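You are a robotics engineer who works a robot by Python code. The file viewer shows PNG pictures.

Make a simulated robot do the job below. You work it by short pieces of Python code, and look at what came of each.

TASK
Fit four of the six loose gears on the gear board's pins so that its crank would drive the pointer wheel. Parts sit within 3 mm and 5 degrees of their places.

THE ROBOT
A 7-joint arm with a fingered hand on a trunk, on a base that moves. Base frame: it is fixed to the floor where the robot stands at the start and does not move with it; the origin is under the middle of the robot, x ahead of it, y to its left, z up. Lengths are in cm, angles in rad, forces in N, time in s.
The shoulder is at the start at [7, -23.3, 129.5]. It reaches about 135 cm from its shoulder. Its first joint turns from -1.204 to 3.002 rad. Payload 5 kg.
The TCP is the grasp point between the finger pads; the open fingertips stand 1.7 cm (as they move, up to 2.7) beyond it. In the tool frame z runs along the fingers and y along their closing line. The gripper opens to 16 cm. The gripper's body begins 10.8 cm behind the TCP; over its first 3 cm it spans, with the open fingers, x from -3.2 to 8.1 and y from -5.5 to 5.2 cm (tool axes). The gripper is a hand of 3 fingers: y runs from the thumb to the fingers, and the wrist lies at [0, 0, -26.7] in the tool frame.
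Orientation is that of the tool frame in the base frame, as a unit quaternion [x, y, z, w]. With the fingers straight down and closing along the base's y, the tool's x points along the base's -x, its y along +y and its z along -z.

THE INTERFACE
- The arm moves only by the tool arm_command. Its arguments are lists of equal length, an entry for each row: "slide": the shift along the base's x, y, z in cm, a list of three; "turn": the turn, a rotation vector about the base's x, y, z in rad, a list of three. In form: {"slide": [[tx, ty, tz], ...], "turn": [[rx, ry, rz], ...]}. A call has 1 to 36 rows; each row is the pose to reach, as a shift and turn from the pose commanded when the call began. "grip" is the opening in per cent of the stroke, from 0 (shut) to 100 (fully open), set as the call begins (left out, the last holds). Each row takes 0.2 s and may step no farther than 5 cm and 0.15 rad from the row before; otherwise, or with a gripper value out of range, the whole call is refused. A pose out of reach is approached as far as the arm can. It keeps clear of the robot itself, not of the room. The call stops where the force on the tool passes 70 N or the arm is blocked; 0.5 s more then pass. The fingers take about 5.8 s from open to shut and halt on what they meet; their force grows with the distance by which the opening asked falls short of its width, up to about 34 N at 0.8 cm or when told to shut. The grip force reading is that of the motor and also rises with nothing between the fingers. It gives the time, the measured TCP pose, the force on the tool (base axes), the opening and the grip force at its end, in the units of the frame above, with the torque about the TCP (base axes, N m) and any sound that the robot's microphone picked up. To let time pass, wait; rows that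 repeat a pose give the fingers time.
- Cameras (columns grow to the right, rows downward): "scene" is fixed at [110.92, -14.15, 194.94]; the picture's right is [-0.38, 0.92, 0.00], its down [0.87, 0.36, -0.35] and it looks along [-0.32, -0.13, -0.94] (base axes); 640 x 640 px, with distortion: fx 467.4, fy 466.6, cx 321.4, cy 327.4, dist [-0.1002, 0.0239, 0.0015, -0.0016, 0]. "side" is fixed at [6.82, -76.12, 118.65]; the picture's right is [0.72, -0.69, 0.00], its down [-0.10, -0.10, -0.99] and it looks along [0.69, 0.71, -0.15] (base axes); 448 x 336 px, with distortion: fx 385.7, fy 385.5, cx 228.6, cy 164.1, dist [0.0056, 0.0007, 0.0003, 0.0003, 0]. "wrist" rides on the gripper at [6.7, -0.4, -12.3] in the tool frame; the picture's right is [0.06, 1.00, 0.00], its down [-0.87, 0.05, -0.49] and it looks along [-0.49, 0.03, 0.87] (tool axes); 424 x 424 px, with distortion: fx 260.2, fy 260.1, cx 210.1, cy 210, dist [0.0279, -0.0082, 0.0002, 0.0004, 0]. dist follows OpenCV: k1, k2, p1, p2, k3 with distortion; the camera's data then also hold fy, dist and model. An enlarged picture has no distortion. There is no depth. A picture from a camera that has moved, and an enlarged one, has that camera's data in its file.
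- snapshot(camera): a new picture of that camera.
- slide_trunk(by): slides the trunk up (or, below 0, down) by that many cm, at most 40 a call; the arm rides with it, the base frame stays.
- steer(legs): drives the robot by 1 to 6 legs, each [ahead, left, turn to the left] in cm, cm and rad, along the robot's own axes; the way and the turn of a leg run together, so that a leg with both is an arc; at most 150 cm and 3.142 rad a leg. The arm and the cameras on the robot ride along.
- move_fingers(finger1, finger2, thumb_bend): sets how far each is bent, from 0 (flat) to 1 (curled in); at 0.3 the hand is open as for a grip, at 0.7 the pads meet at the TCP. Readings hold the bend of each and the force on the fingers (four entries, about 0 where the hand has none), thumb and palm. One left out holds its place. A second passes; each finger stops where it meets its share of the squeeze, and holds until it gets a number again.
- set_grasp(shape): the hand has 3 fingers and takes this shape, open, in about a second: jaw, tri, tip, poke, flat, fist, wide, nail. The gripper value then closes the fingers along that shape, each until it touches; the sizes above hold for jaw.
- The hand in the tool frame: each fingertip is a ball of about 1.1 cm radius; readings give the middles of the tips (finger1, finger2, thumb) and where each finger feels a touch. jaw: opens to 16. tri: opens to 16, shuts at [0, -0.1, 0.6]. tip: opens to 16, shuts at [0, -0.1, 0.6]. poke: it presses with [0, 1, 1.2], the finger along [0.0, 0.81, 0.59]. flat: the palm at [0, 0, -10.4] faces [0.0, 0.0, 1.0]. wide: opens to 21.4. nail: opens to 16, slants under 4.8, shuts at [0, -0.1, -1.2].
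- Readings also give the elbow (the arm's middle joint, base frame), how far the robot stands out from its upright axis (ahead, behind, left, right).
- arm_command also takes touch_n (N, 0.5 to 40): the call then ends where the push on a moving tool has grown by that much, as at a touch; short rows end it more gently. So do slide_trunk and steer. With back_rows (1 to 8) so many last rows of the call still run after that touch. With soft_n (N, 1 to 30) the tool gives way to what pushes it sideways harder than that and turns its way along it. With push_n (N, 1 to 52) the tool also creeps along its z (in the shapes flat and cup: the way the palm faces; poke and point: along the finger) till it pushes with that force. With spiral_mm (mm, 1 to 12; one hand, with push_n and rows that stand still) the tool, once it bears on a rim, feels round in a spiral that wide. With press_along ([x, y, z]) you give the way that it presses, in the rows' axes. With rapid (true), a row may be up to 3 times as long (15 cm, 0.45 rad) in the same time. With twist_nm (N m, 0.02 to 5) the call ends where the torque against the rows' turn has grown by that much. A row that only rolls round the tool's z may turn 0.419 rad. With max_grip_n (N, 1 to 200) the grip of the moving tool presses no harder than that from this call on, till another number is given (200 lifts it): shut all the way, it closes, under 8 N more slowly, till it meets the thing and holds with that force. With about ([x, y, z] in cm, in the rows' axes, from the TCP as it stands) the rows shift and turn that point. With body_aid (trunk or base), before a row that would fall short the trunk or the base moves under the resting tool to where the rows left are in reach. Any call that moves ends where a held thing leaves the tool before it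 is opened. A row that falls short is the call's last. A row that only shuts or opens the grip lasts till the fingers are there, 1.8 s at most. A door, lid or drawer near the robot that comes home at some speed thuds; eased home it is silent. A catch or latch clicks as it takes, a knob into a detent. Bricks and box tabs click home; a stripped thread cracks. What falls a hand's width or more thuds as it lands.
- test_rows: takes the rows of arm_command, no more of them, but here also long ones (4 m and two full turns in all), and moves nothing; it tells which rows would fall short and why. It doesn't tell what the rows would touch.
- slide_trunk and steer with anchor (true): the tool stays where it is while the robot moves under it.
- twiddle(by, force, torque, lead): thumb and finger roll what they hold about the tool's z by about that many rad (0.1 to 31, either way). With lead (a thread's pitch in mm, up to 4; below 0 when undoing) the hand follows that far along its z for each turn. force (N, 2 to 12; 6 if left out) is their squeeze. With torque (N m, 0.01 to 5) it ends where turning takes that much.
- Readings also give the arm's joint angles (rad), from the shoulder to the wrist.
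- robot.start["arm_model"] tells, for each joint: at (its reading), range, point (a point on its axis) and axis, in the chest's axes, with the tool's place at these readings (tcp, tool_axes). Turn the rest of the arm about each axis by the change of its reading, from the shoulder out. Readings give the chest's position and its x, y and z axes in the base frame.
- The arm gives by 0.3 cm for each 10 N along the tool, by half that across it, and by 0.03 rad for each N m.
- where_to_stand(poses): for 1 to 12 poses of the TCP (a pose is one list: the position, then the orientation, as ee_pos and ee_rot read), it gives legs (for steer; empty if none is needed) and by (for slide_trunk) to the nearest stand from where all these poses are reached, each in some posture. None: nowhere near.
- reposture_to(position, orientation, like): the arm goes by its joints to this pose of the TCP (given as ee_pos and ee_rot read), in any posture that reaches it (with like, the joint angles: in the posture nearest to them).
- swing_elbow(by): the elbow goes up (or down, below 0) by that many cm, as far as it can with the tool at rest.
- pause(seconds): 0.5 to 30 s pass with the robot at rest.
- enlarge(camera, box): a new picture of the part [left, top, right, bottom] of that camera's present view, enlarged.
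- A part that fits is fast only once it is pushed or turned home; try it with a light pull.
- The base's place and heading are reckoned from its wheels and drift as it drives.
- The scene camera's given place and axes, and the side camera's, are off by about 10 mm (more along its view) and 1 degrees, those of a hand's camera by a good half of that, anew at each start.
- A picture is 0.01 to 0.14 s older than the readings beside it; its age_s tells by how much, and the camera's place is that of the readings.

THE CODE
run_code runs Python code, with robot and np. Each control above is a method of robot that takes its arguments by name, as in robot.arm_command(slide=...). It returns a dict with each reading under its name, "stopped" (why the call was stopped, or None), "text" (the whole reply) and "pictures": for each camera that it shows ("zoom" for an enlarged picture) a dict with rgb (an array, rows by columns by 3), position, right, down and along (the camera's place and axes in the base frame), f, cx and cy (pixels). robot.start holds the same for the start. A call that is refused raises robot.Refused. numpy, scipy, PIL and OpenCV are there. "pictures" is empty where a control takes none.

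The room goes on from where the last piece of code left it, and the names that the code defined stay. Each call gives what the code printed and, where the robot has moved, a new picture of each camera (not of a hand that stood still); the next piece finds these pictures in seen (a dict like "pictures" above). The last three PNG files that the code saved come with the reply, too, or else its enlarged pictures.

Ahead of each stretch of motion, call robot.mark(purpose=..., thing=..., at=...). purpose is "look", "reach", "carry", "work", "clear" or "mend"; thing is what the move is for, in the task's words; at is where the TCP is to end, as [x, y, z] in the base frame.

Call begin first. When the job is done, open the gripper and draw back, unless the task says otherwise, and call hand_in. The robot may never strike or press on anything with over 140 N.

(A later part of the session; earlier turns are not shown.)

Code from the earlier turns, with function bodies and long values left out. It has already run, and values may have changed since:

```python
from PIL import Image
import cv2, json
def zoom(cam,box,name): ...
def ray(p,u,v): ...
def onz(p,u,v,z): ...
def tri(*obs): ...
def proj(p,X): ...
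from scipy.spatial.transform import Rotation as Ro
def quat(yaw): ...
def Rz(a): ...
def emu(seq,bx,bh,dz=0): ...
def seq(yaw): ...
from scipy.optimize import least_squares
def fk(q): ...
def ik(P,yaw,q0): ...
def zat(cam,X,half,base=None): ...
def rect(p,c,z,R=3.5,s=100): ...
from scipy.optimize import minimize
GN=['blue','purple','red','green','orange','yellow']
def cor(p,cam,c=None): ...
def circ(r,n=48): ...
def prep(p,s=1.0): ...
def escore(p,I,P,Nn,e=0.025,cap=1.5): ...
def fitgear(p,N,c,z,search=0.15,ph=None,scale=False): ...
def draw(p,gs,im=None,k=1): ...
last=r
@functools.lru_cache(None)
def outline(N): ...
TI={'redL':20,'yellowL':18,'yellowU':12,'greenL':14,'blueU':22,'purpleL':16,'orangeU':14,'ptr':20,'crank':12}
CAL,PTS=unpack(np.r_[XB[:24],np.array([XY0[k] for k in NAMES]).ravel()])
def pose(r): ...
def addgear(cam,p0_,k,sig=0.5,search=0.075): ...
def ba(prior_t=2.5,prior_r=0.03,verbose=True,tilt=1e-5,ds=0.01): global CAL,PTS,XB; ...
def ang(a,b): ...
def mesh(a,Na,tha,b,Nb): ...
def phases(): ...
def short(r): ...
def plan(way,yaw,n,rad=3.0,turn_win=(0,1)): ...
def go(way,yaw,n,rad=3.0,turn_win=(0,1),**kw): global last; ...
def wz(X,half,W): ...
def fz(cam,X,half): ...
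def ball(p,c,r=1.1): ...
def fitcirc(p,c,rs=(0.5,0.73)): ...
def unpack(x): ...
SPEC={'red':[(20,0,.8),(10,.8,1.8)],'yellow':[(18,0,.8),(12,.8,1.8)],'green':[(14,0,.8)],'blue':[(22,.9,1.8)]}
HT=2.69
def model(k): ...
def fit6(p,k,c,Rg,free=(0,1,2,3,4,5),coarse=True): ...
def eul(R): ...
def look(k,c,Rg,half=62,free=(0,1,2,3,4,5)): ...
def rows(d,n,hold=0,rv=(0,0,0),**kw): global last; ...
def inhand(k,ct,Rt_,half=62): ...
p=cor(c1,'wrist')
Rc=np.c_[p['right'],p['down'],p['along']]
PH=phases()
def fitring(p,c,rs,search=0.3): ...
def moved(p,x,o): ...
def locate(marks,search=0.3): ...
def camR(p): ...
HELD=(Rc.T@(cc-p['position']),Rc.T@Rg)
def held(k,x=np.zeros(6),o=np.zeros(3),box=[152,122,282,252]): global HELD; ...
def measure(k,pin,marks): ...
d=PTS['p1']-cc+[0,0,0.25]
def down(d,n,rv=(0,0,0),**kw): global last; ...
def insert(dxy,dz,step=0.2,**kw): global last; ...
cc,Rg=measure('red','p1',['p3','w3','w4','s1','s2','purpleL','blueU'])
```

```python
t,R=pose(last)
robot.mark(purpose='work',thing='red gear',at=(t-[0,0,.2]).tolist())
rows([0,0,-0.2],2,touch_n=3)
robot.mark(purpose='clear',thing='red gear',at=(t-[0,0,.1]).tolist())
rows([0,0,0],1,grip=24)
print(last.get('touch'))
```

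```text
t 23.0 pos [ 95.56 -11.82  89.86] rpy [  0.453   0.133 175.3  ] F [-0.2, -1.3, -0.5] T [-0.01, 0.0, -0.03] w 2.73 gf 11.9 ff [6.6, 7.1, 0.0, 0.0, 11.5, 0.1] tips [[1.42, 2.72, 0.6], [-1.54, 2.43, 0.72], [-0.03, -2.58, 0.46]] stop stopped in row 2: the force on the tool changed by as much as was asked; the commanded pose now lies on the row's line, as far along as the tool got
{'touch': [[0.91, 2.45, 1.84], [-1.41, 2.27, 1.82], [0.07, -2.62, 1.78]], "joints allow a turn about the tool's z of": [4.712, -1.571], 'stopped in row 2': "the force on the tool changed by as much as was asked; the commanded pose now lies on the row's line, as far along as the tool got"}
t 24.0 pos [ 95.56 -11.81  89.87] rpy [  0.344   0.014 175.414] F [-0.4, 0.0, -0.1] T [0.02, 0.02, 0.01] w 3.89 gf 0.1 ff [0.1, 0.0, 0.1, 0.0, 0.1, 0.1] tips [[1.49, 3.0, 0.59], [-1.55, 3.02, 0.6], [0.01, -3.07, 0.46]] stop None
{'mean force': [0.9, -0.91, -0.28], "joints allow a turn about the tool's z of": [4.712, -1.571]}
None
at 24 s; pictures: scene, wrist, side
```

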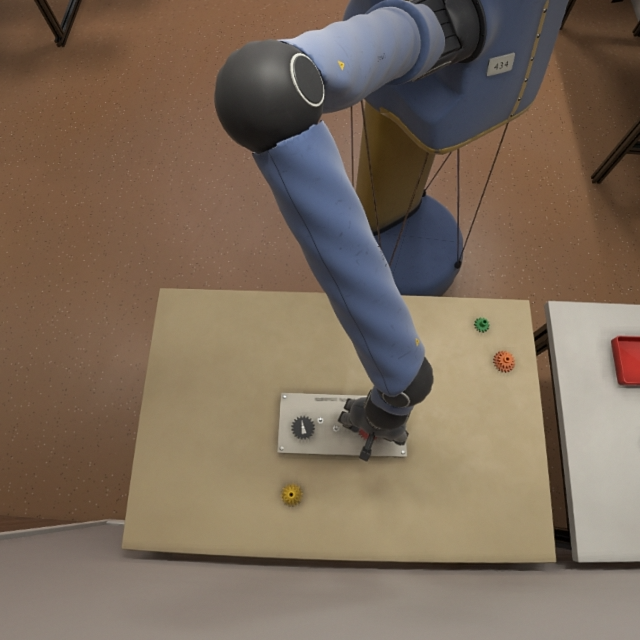

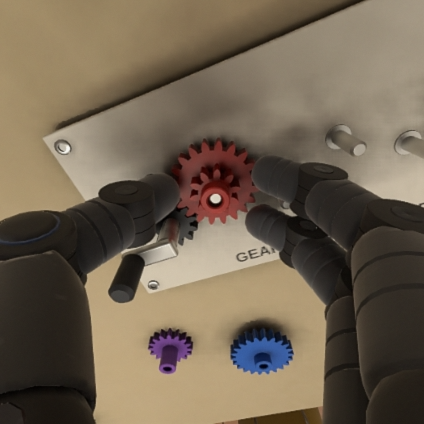

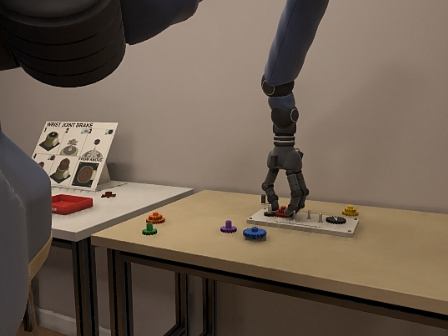

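```python
gl=mesh('ptr',20,PH['ptr'],'p4',14);print('green target',gl)
yaw=110-(gl-PH['greenL'])+360/14;ty=Rz(np.radians(yaw))@[0,1,0]
gb=PTS['green']-[0,0,HT]
tgt=gb+[0.05,-0.05,3.05]-0.37*ty
robot.mark(purpose='reach',thing='green gear',at=tgt.tolist())
t,R=pose(last)
go([np.r_[t[:2],100],np.r_[tgt[:2],97],tgt],yaw,26,rad=5,turn_win=(0.2,0.85))
def onTable(k,c,ph,N,h):
    global HELD
    W=robot.snapshot(camera='wrist')['pictures']['wrist']
    p=cor(robot.enlarge(camera='wrist',box=[152,122,282,252])['pictures']['zoom'],'wrist')
    g=fitgear(p,N,c,c[2]+h,0.6,ph=ph)
    cc,Rg,s=fit6(p,k,g['c']-[0,0,h],Rz(np.radians(ph)));Rc=camR(p)
    HELD=(Rc.T@(cc-p['position']),Rc.T@Rg)
    print(k,cc,eul(Rg),round(s,3),'in tool',intool(),'cam',HELD[0])
    Image.fromarray(draw(p,[model(k)[0]@Rg.T+cc],k=2)).save('w.png');return cc,Rg
Rn=Ro.from_euler('xyz',[-29.42,0.02,86.5],degrees=True).as_matrix()
WT=cor(dict(position=np.array([6.58,-0.37,-12.29]),right=Rn[:,0],down=Rn[:,1],along=Rn[:,2]),'wrist')
def intool(): return WT['position']+camR(WT)@HELD[0]
print('red was',intool())
cc,Rg=onTable('green',gb,PH['greenL'],14,.8)
```

```text
green target 8.764555627722771
t 29.8 pos [61.66  6.18 89.2 ] rpy [ -0.256   0.005 129.329] F [0.2, -0.4, 0.4] T [0.0, -0.01, 0.02] w 3.89 gf 0.2 ff [0.1, 0.1, 0.0, 0.1, 0.0, 0.0] tips [[1.49, 3.0, 0.59], [-1.55, 3.02, 0.6], [0.01, -3.07, 0.46]] stop None
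{"joints allow a turn about the tool's z of": [2.967, -2.967]}
[-0.909, 2.388, 0.531, 2.281, -0.869, 0.024, -0.033]
red was [ 0.081 -0.048  2.526]
green [61.502  6.035 86.066] [-0.061  0.033  2.606] 0.723 in tool [-0.013  0.328  3.152] cam [ 0.556 -1.942 16.846]
at 30 s; pictures: scene, wrist, side, w.png
```

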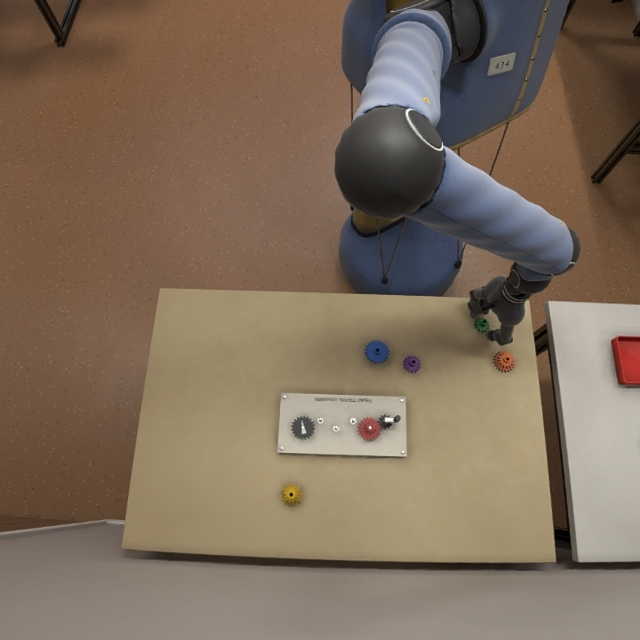

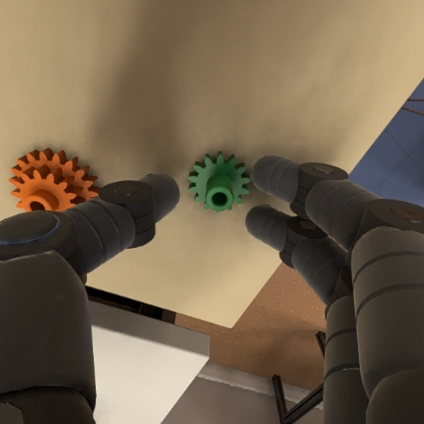

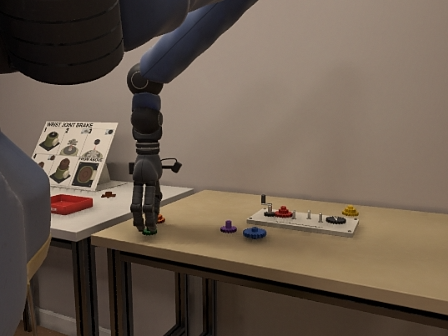

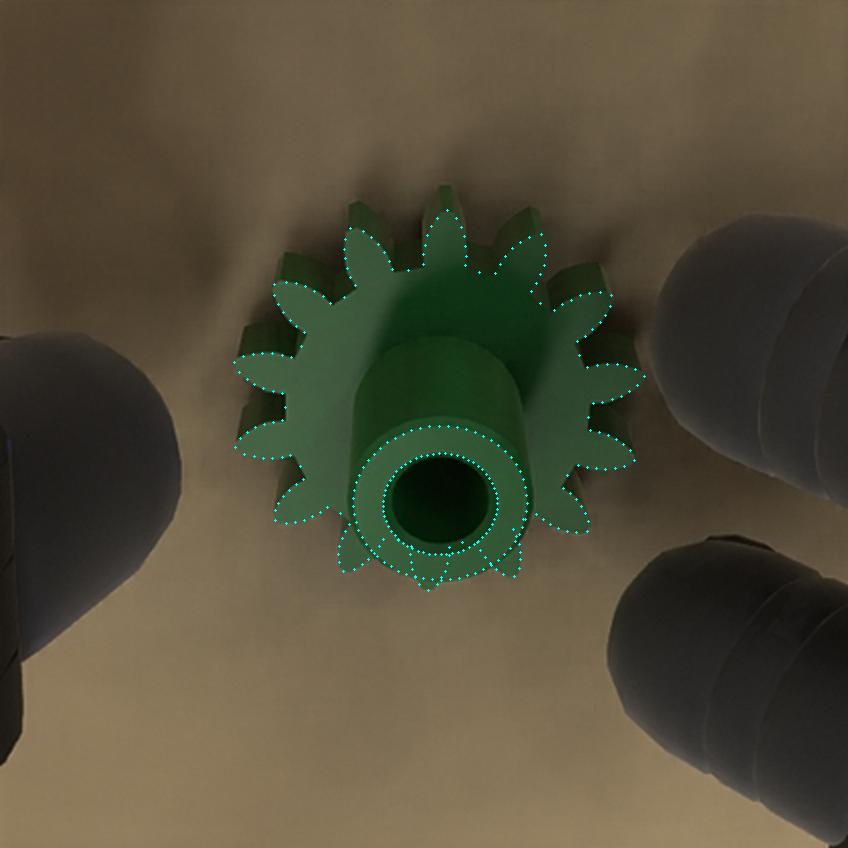

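```python
def seated(k,pin,ph,cam='scene'):
    c=PTS['w'+pin[1]];p=cor(fz('scene',c+[0,0,1],20),'scene')
    cc,Rg,s=fit6(p,k,c,Rz(np.radians(ph)),(0,1,5));print(k,'off',cc-c,'yaw',eul(Rg)[2],round(s,2))
    return eul(Rg)[2],draw(p,[model(k)[0]@Rg.T+cc])
ph_red,im=seated('red','p1',67.8);Image.fromarray(im).save('m1.png')
PTS['redL']=PTS['w1']+[0,0,.8];PTS['redU']=PTS['w1']+[0,0,1.8];PTS['red']=PTS['w1']+[0,0,HT];PH['redL']=ph_red%18;PH['redU']=ph_red%36
t,R=pose(last)
robot.mark(purpose='reach',thing='green gear',at=(t-[0,0,.2]).tolist())
rows([0,0,-0.2],1,8,grip=0,max_grip_n=10)
cc,Rg,a=held('green');print(intool());Image.fromarray(a).save('w.png')
```

```text
red off [-0.012  0.025  0.   ] yaw 66.29612056037054 0.82
t 31.9 pos [61.88  6.11 88.92] rpy [ -0.256   0.006 129.433] F [-1.1, -0.1, 1.0] T [-0.02, 0.0, 0.0] w 0.31 gf 7.8 ff [1.2, 4.5, 0.0, 0.1, 5.0, 0.0] tips [[1.48, 0.79, 0.44], [-1.45, 1.59, 0.69], [0.0, -0.97, 0.42]] stop None
{'mean force': [0.07, -0.2, -0.03], 'touch': [[0.65, 0.73, 0.72], [-0.83, 1.12, 0.62], [-0.07, -0.11, 0.36]], "joints allow a turn about the tool's z of": [2.967, -2.967]}
green base [61.667  5.993 86.153] rpy [ 3.902 -6.043  1.183] score 0.366 in cam [ 0.614 -1.729 16.501]
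[-0.021  0.39   2.747]
at 32 s; pictures: scene, wrist, side, m1.png, w.png
```

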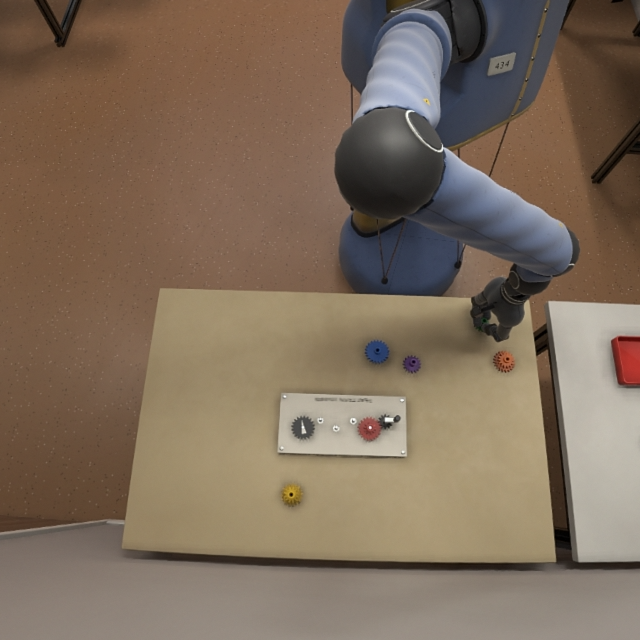

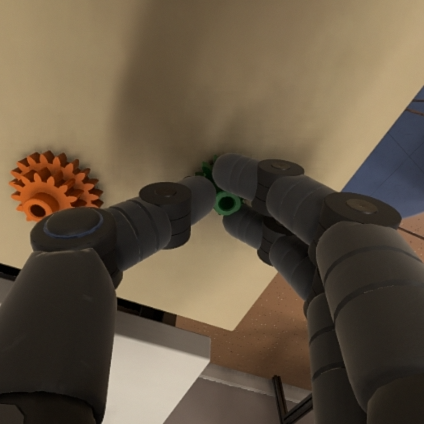

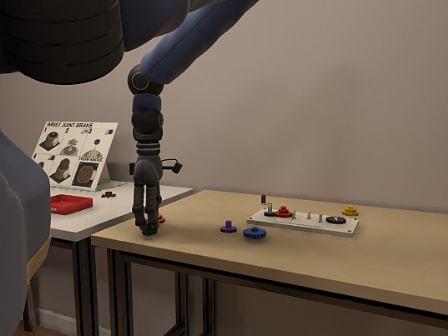

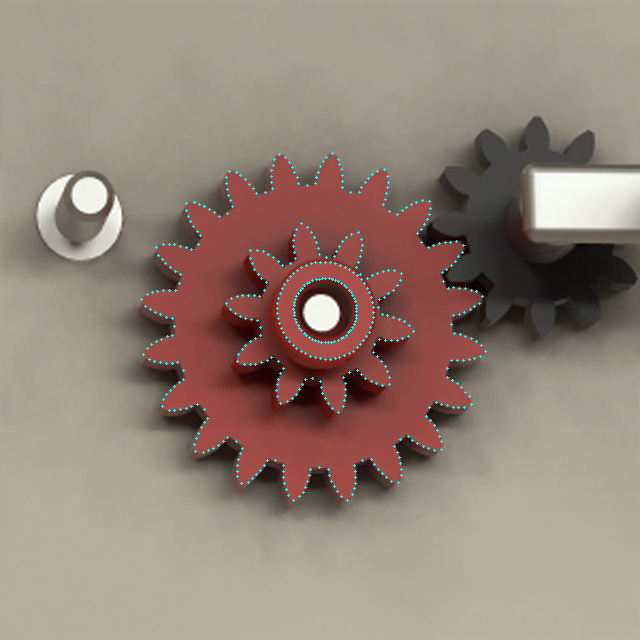

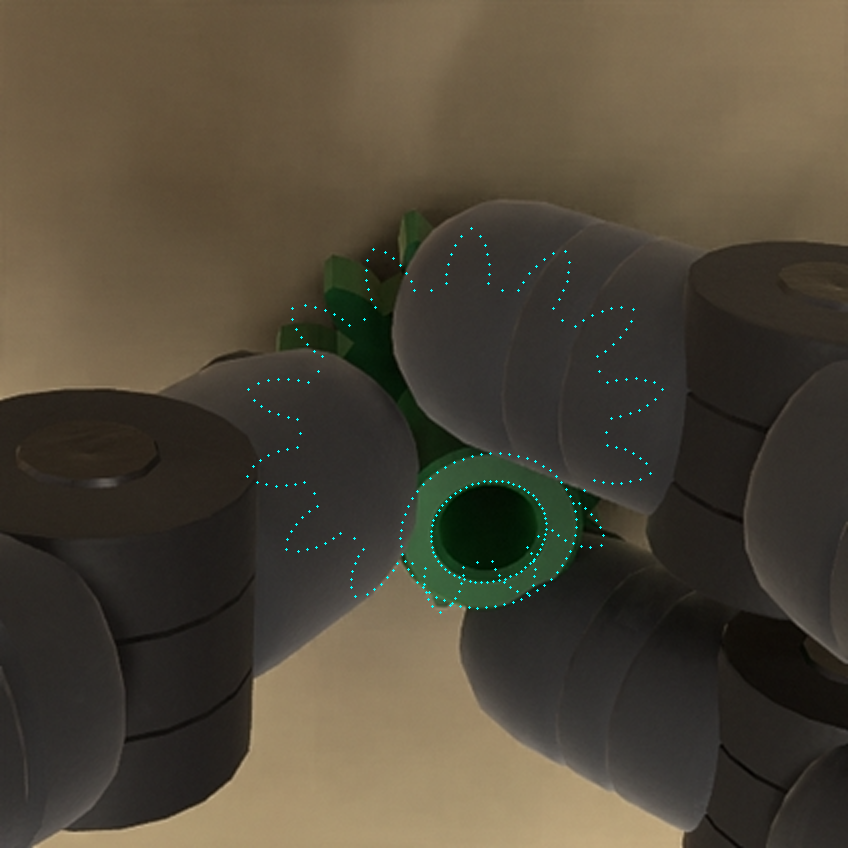

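```python
a=fz('side',gb+[0,0,1.5],20);b=fz('scene',gb+[0,0,1.5],20)
A=cv2.resize(a['rgb'][40:300,90:360],(830,800),interpolation=cv2.INTER_CUBIC);B=cv2.resize(b['rgb'][120:520,120:520],(800,800),interpolation=cv2.INTER_CUBIC)
Image.fromarray((255*(np.hstack([A,B])/255)**0.65).astype(np.uint8)).save('m1.png')
r=robot.snapshot(camera='wrist');print(r['text'])
```

```text
taken
at 32 s; pictures: m1.png
```

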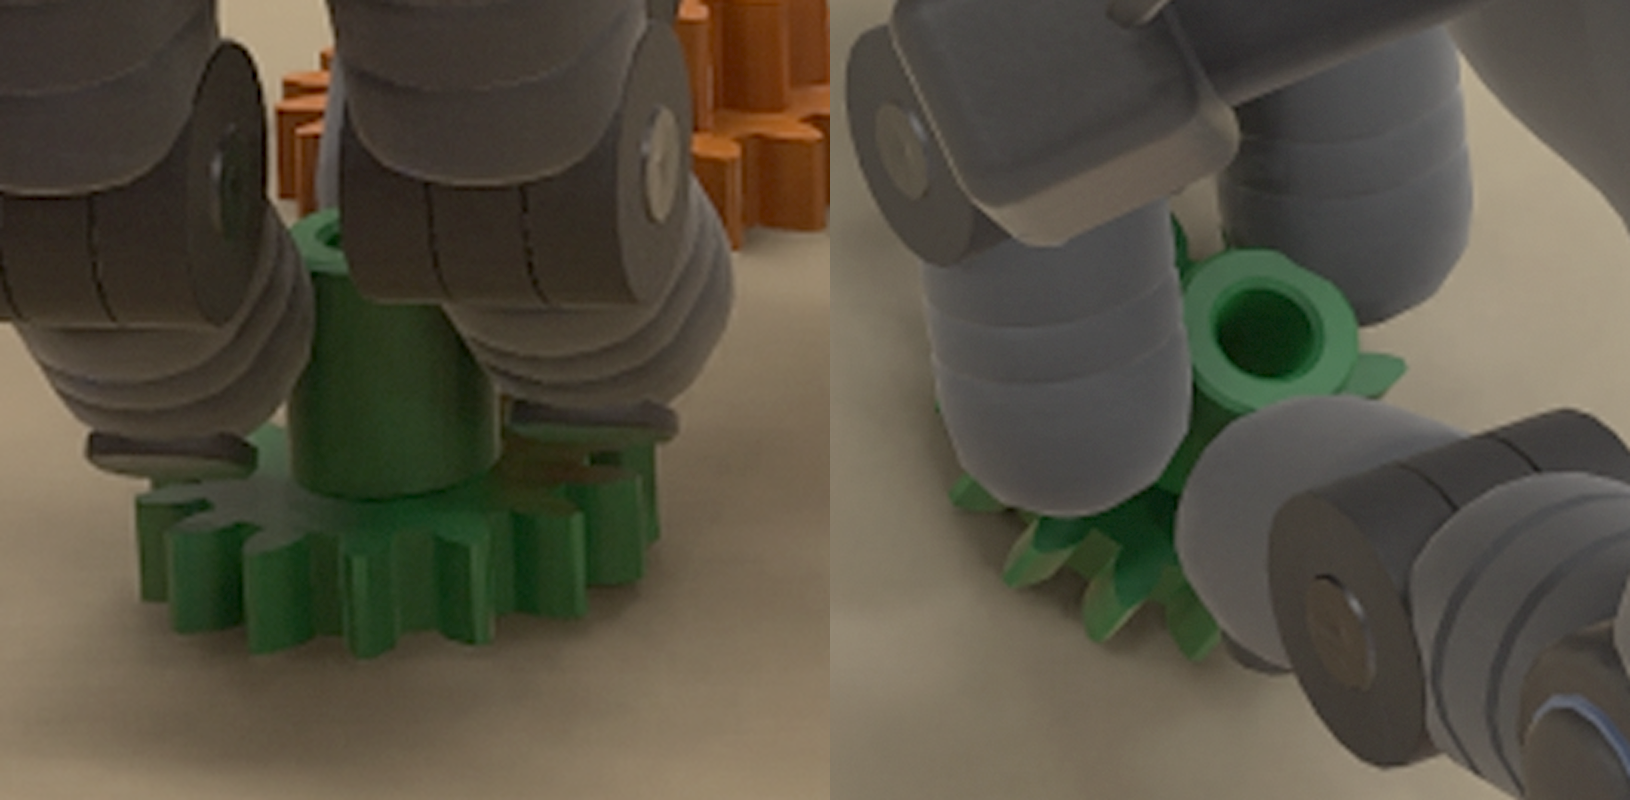

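```python
t,R=pose(last)
robot.mark(purpose='mend',thing='green gear',at=(t-[0,0,.4]).tolist())
rows([0,0,0],1,grip=19)
cc,Rg=onTable('green',gb,PH['greenL'],14,.8)
```

```text
t 33.4 pos [61.88  6.11 88.91] rpy [ -0.256   0.005 129.329] F [-0.2, -0.3, 0.7] T [-0.01, 0.03, 0.02] w 3.19 gf 0.0 ff [0.0, 0.1, 0.0, 0.0, 0.0, 0.1] tips [[1.47, 2.65, 0.64], [-1.5, 2.51, 0.61], [-0.01, -2.68, 0.51]] stop None
{'mean force': [-0.08, 0.13, 0.14], "joints allow a turn about the tool's z of": [2.967, -2.967]}
green [61.089  5.692 85.934] [ 0.087 -0.123  9.007] 0.447 in tool [-0.163  1.024  2.951] cam [ 1.241 -1.674 16.763]
at 33 s; pictures: scene, wrist, side, w.png
```

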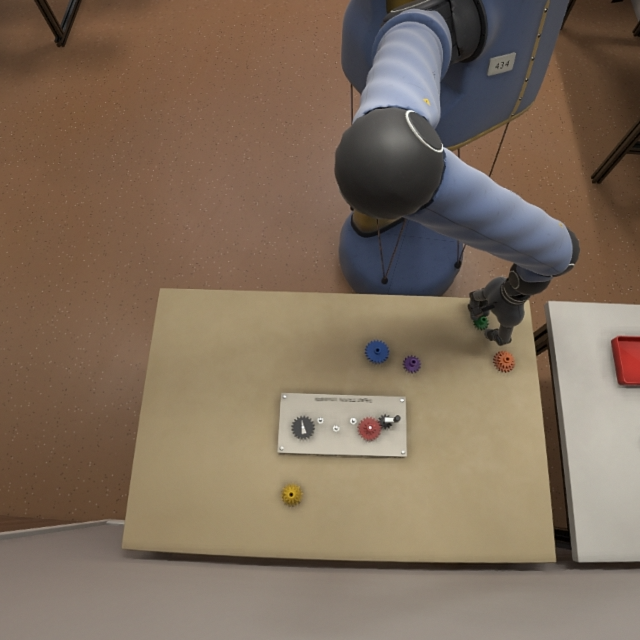

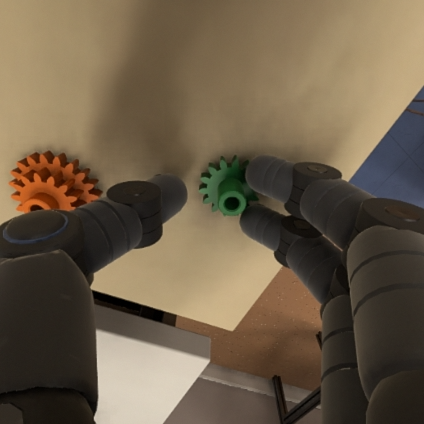

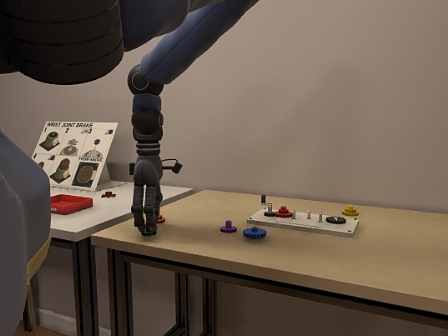

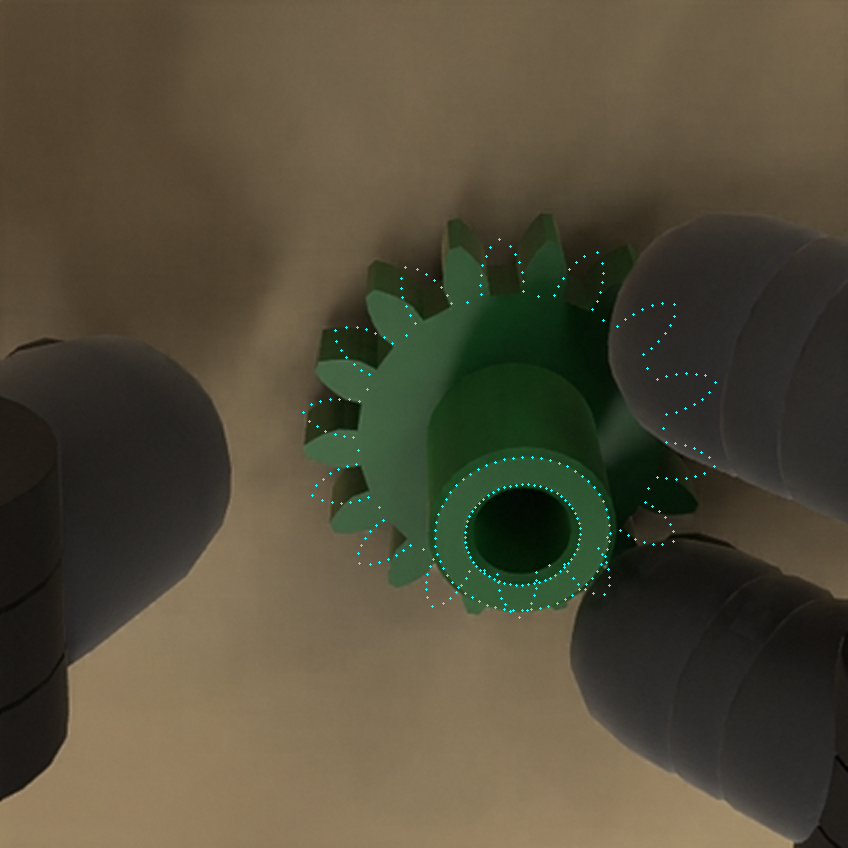

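```python
def onTable(k,c,ph,N,h,search=0.6):
    global HELD
    p=cor(robot.enlarge(camera='wrist',box=[152,122,282,252])['pictures']['zoom'],'wrist')
    g=fitgear(p,N,c,c[2]+h,search,ph=ph)
    cc,Rg,s=fit6(p,k,g['c']-[0,0,h],Rz(np.radians(g['ph'] if ph is None else ph)));Rc=camR(p)
    HELD=(Rc.T@(cc-p['position']),Rc.T@Rg)
    print(k,cc,eul(Rg),round(s,3),'in tool',intool(),'cam',HELD[0])
    Image.fromarray(draw(p,[model(k)[0]@Rg.T+cc],k=2)).save('w.png');return cc,Rg
cc,Rg=onTable('green',cc,None,14,.8,0.15)
ph=eul(Rg)[2];pit=360/14
dy=(ph+pit/2-(129.4-90)+pit/2)%pit-pit/2;print('turn',dy)
t,R=pose(last);d=R@(intool()-[0,0.05,2.55]);print(d)
robot.mark(purpose='mend',thing='green gear',at=(t+d).tolist())
l=np.array([.3,.7,1,1,1]);s=np.array([0,0,.15,.6,1])
last=robot.arm_command(slide=np.c_[l*d[0],l*d[1],s*d[2]].tolist(),turn=np.c_[0*l,0*l,l*np.radians(dy)].tolist());short(last)
cc,Rg=onTable('green',cc,ph,14,.8,0.3)
```

```text
green [61.094  5.678 85.948] [-0.089 -0.056 21.042] 0.623 in tool [-0.15   1.029  2.937] cam [ 1.247 -1.678 16.745]
turn -5.500456840887523
[-0.851 -0.504 -0.392]
t 34.7 pos [60.99  5.65 88.5 ] rpy [  0.      0.    124.205] F [0.0, -0.1, 1.0] T [-0.02, 0.0, 0.0] w 3.16 gf 0.1 ff [0.1, 0.0, 0.1, 0.0, 0.0, 0.0] tips [[1.47, 2.65, 0.64], [-1.5, 2.51, 0.61], [-0.01, -2.68, 0.51]] stop None
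{"joints allow a turn about the tool's z of": [2.967, -2.967]}
green [61.026  5.64  85.963] [ 0.011  0.125 21.122] 0.716 in tool [0.098 0.014 2.519] cam [ 0.245 -1.739 16.235]
at 35 s; pictures: scene, wrist, side, w.png
```

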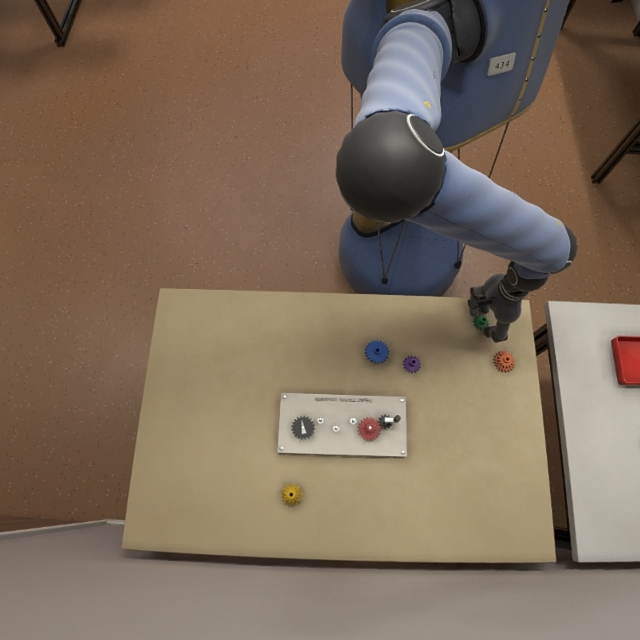

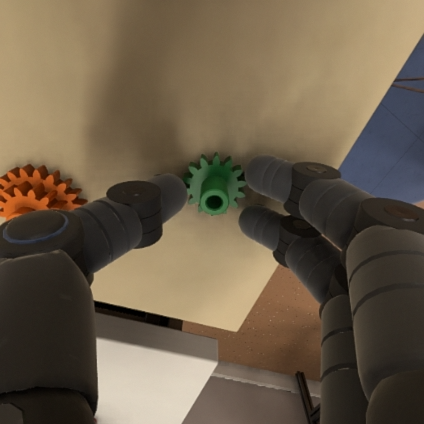

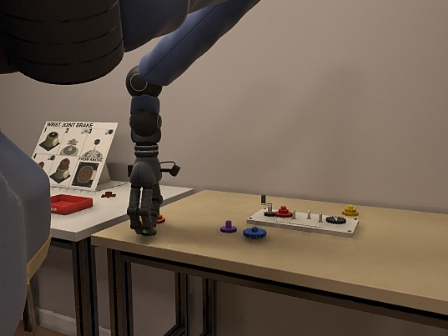

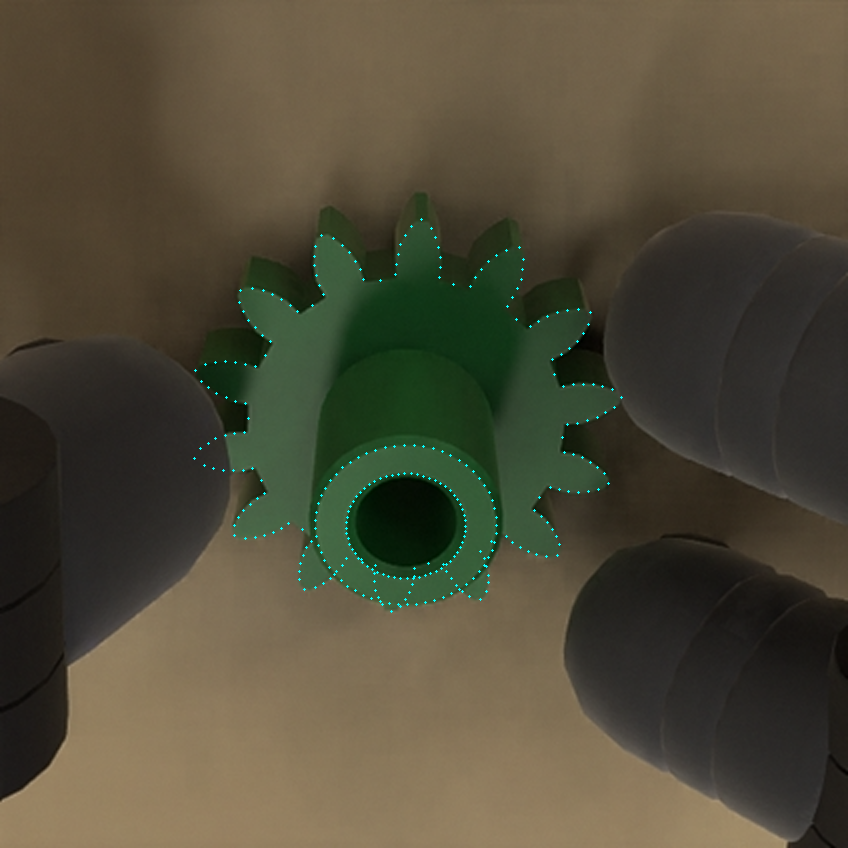

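```python
t,R=pose(last)
robot.mark(purpose='reach',thing='green gear',at=t.tolist())
rows(R@[0.07,0,0],1,5,grip=0,max_grip_n=10)
cc,Rg,a=held('green');print(intool());Image.fromarray(a).save('w.png')
def two(c):
    a=fz('side',c+[0,0,1.5],20);b=fz('scene',c+[0,0,1.5],20)
    A=cv2.resize(a['rgb'][40:300,70:380],(954,800),interpolation=cv2.INTER_CUBIC);B=cv2.resize(b['rgb'][80:560,80:560],(800,800),interpolation=cv2.INTER_CUBIC)
    Image.fromarray((255*(np.hstack([A,B])/255)**0.65).astype(np.uint8)).save('m1.png')
two(cc)
```

```text
t 37.1 pos [61.02  5.62 88.55] rpy [  0.155  -0.048 124.205] F [-0.1, -0.2, 2.1] T [0.01, 0.03, -0.02] w 1.47 gf 10.2 ff [3.7, 3.7, 0.0, 0.1, 7.4, 0.0] tips [[1.56, 1.76, 0.58], [-1.6, 1.82, 0.62], [-0.04, -1.62, 0.36]] stop None
{'mean force': [-0.21, -0.15, 1.02], 'touch': [[1.25, 1.58, 1.79], [-1.27, 1.62, 1.84], [0.1, -1.49, 1.31]], "joints allow a turn about the tool's z of": [2.967, -2.967]}
green base [61.077  5.632 86.091] rpy [ 1.011 -3.19  21.744] score 0.537 in cam [ 0.214 -1.698 16.17 ]
[ 0.094 -0.015  2.442]
at 37 s; pictures: scene, wrist, side, w.png, m1.png
```

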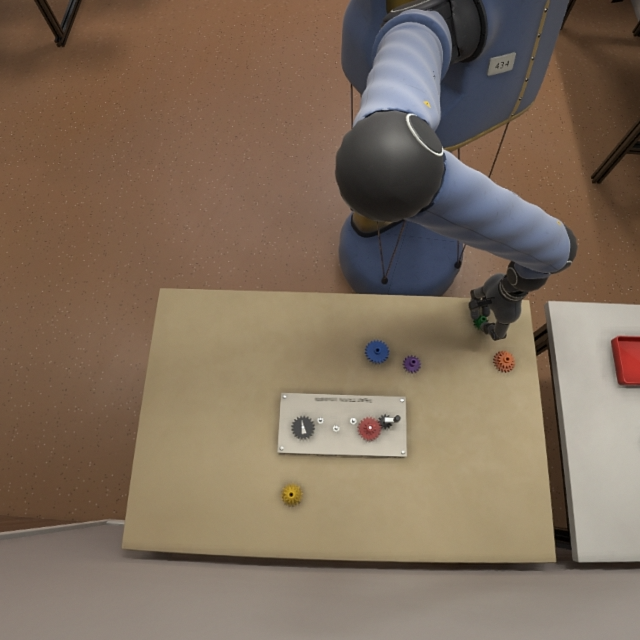

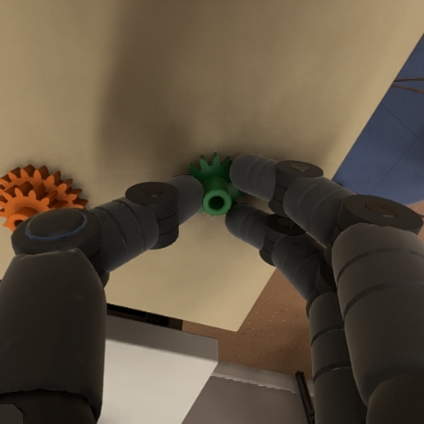

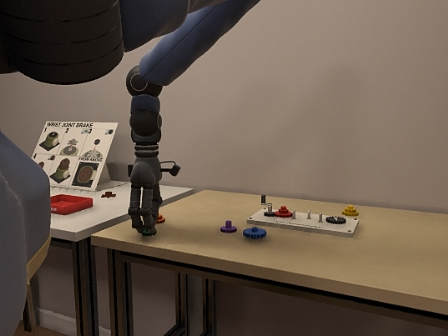

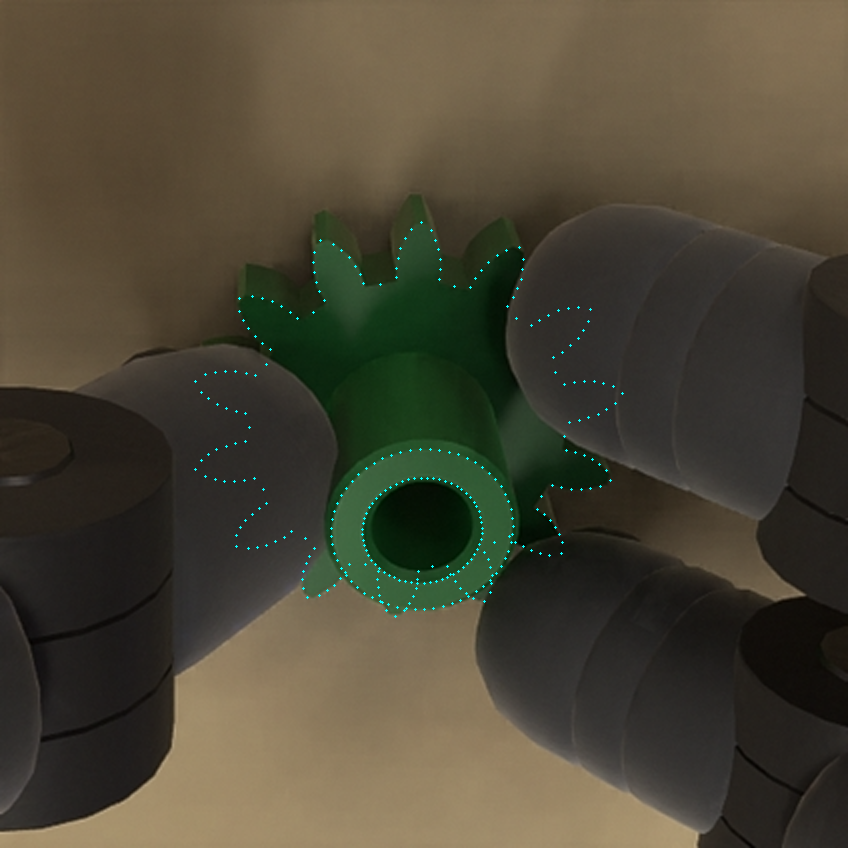

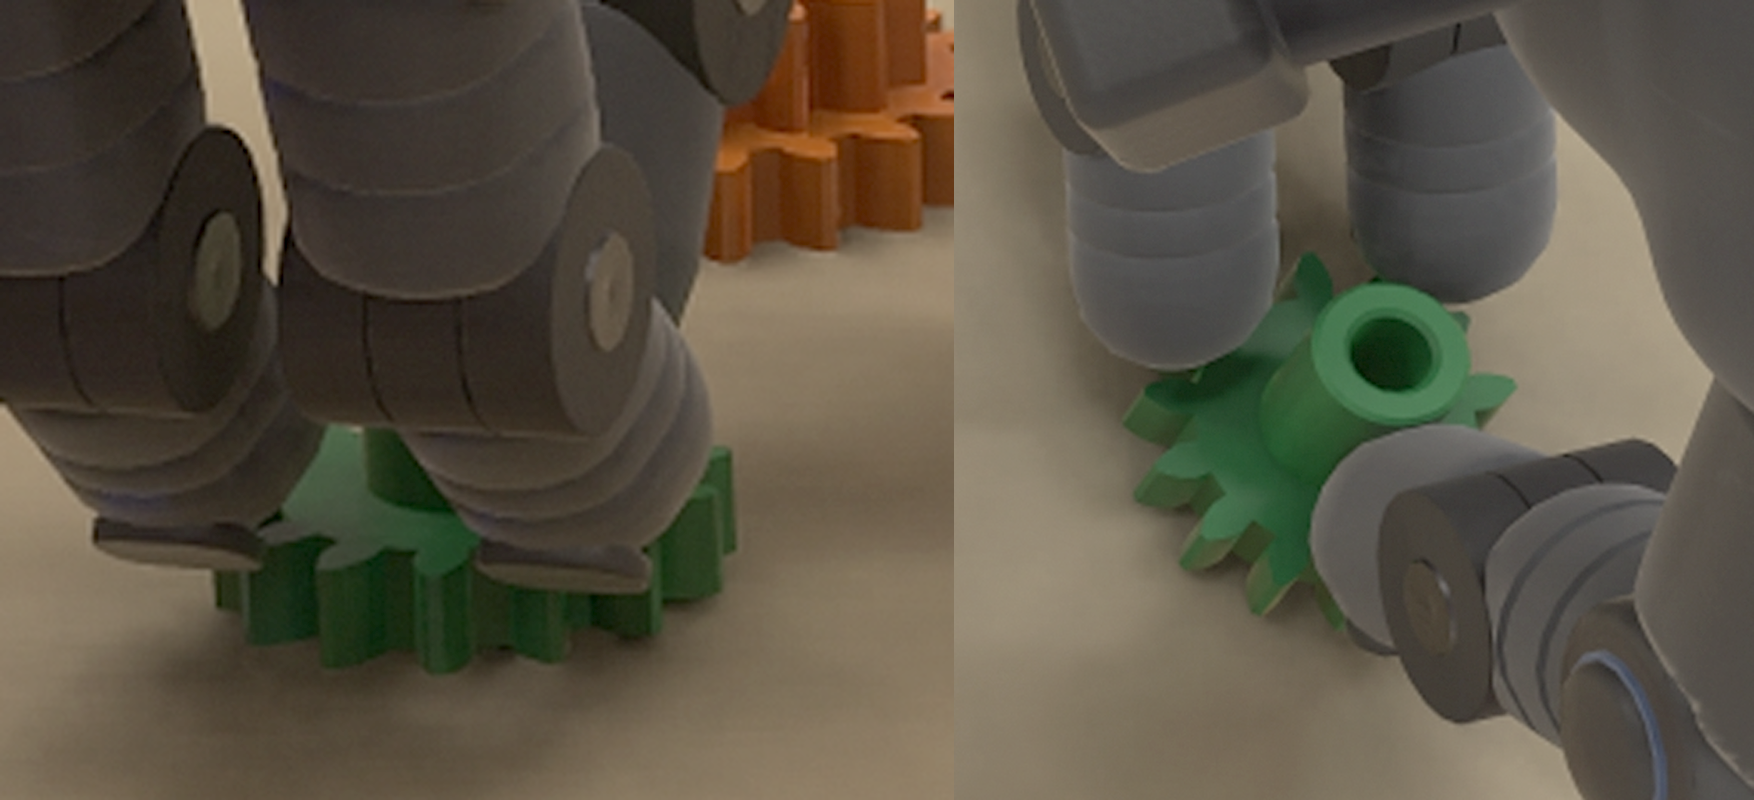

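```python
t,R=pose(last)
robot.mark(purpose='carry',thing='green gear',at=(t+[0,0,1]).tolist())
rows([0,0,1.0],4)
cc,Rg,a=held('green');print(intool());Image.fromarray(a).save('w.png');two(cc)
```

```text
t 38.2 pos [60.9   5.6  89.53] rpy [  0.      0.    124.205] F [-0.3, 0.6, 0.5] T [0.0, 0.04, -0.01] w 1.45 gf 10.1 ff [3.4, 3.4, 0.0, 0.0, 7.2, 0.0] tips [[1.56, 1.76, 0.58], [-1.6, 1.82, 0.62], [-0.04, -1.62, 0.36]] stop None
{'touch': [[1.25, 1.61, 1.78], [-1.13, 1.62, 1.81], [0.05, -1.53, 1.36]], "joints allow a turn about the tool's z of": [2.967, -2.967]}
green base [61.145  5.603 87.111] rpy [ 1.004 -3.493 21.71 ] score 0.553 in cam [ 0.219 -1.708 16.199]
[ 0.089 -0.01   2.472]
at 38 s; pictures: scene, wrist, side, w.png, m1.png
```

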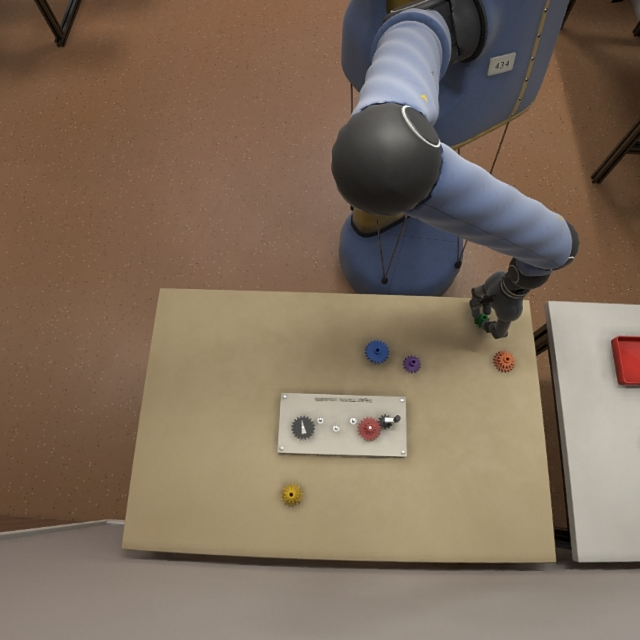

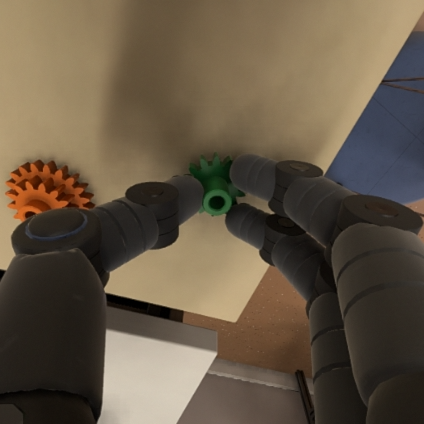

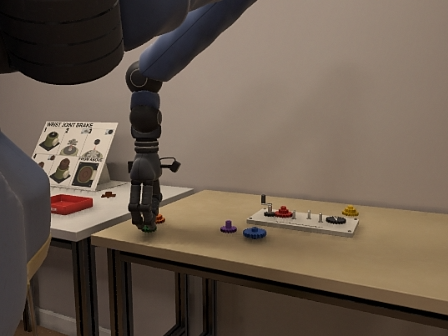

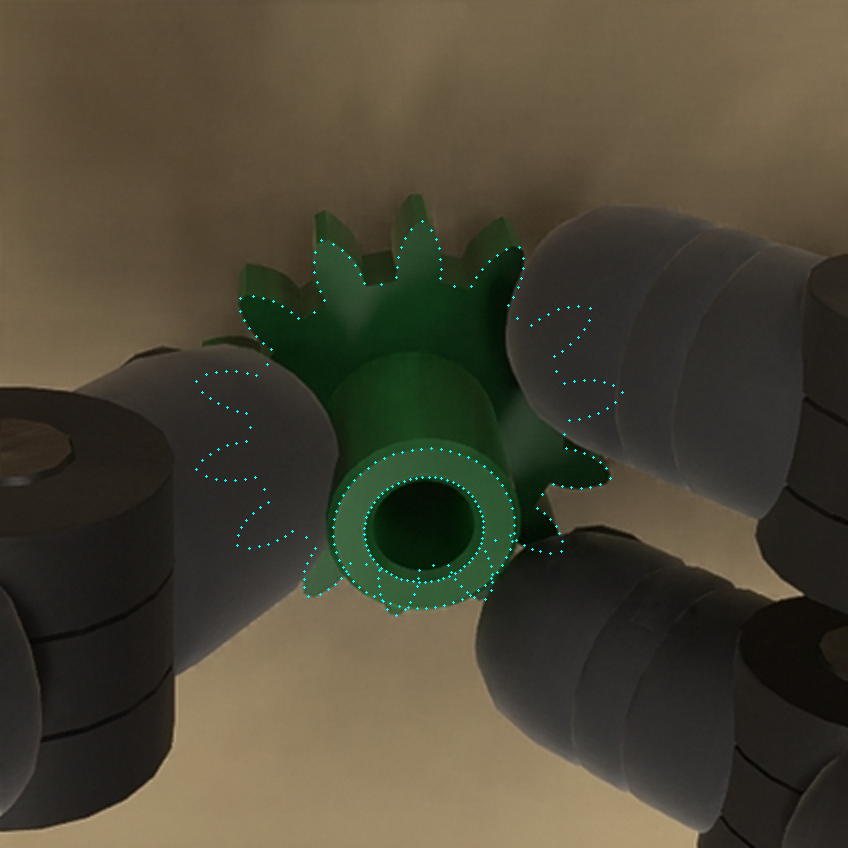

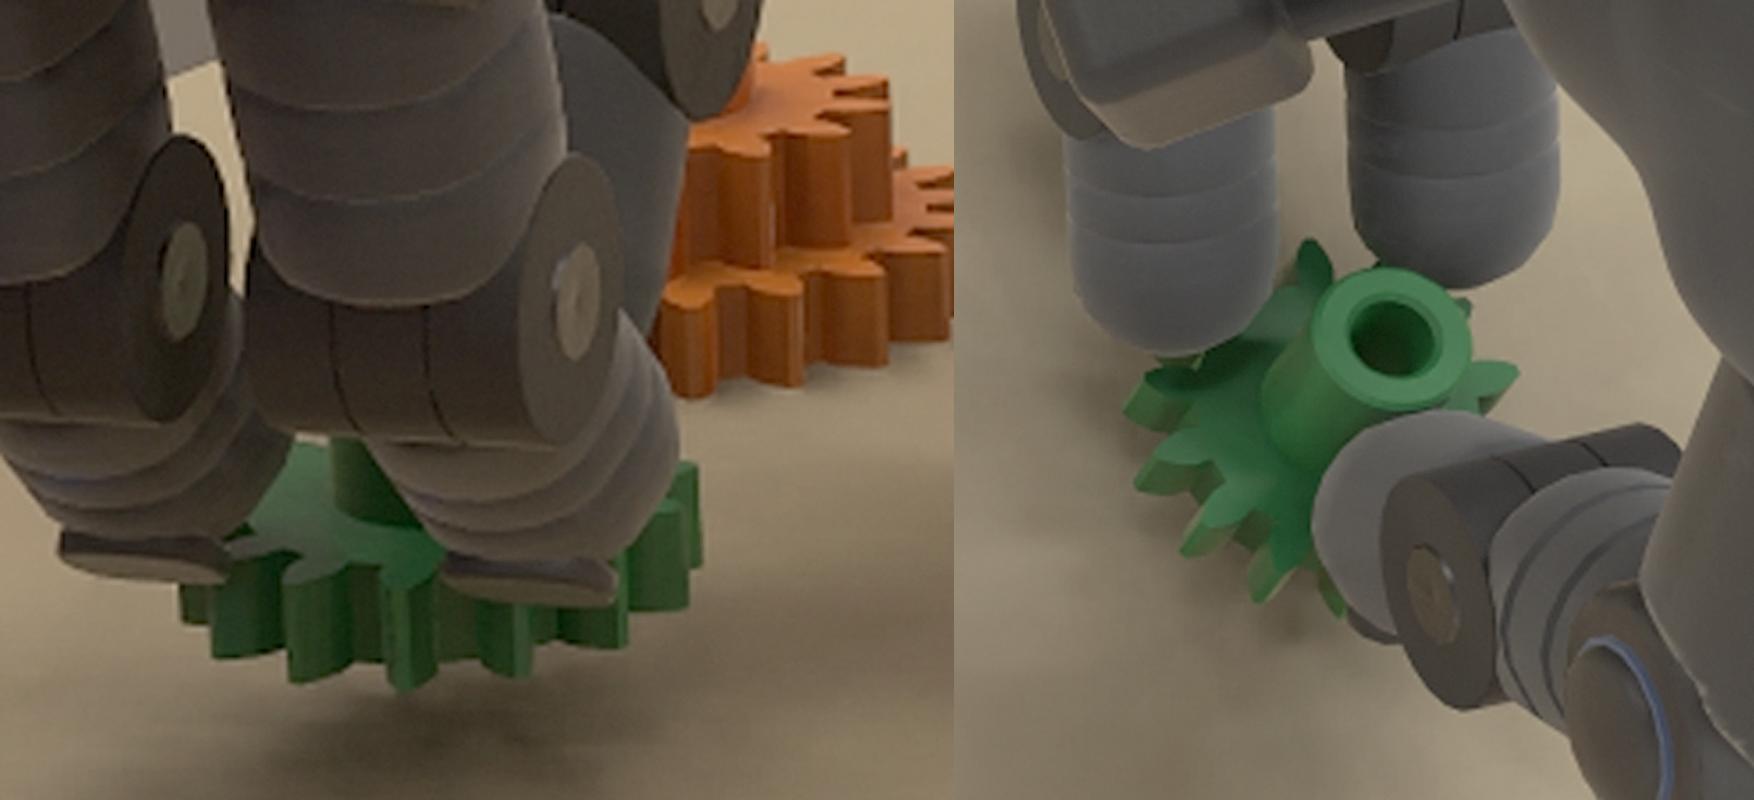

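```python
RB=Ro.from_euler('xyz',[0.12,0.09,0],degrees=True).as_matrix()
def carry(k,pin,ph,zlift,n,hover=0.7,rad=4):
    global last
    t,R=pose(last);dR=RB@Rz(np.radians(ph))@Rg.T;rv=Ro.from_matrix(dR).as_rotvec()
    tgt=PTS[pin]+[0.08,0.08,hover]-dR@R@intool()
    rw=plan([np.r_[t[:2],zlift],np.r_[tgt[:2],zlift+.5],tgt],None,n,rad)
    s=(1-np.cos(np.pi*np.arange(1,n+1)/n))/2;rw['turn']=(np.clip((s-.08)/.8,0,1)[:,None]*rv).tolist()
    tx=robot.test_rows(**rw)['text'];print(np.degrees(rv),tgt)
    if 'every row' not in tx: print(tx);return
    robot.mark(purpose='carry',thing=k+' gear',at=(tgt-[0,0,2.4+hover]).tolist())
    last=robot.arm_command(**rw);short(last)
carry('green','p4',gl,96,24)
cc,Rg=measure('green','p4',['ptr','s3','s4','redL'])
```

```text
[ -1.781   3.216 -12.967] [ 97.809 -22.808  92.919]
t 42.5 pos [ 95.65 -21.08  95.89] rpy [  3.399   0.106 111.193] F [0.6, -0.3, -0.4] T [-0.04, 0.02, -0.03] w 0.25 gf 0.0 ff [0.0, 0.1, 0.0, 0.1, 0.0, 0.0] tips [[1.51, 1.15, 0.58], [-1.57, 1.15, 0.63], [0.02, -1.25, 0.46]] stop stopped in row 20: the held thing left the tool; the commanded pose is now the measured one
{"joints allow a turn about the tool's z of": [3.665, -2.443], 'stopped in row 20': 'the held thing left the tool; the commanded pose is now the measured one'}
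cam shift [ 0.14  -0.128 -0.329] [1.223 1.517 0.513] res {'ptr': [7.5, -0.5], 's3': [0.1, 4.9], 's4': [-0.3, -9.0], 'redL': [-1.3, 0.3]}
green base [ 95.565 -21.169  93.393] rpy [7.544 7.192 8.764] score 0.183 in cam [ 0.203 -1.563 16.14 ]
to pin top [ 2.059 -1.858 -3.641]
at 47 s; pictures: scene, wrist, side, m1.png, w.png
```

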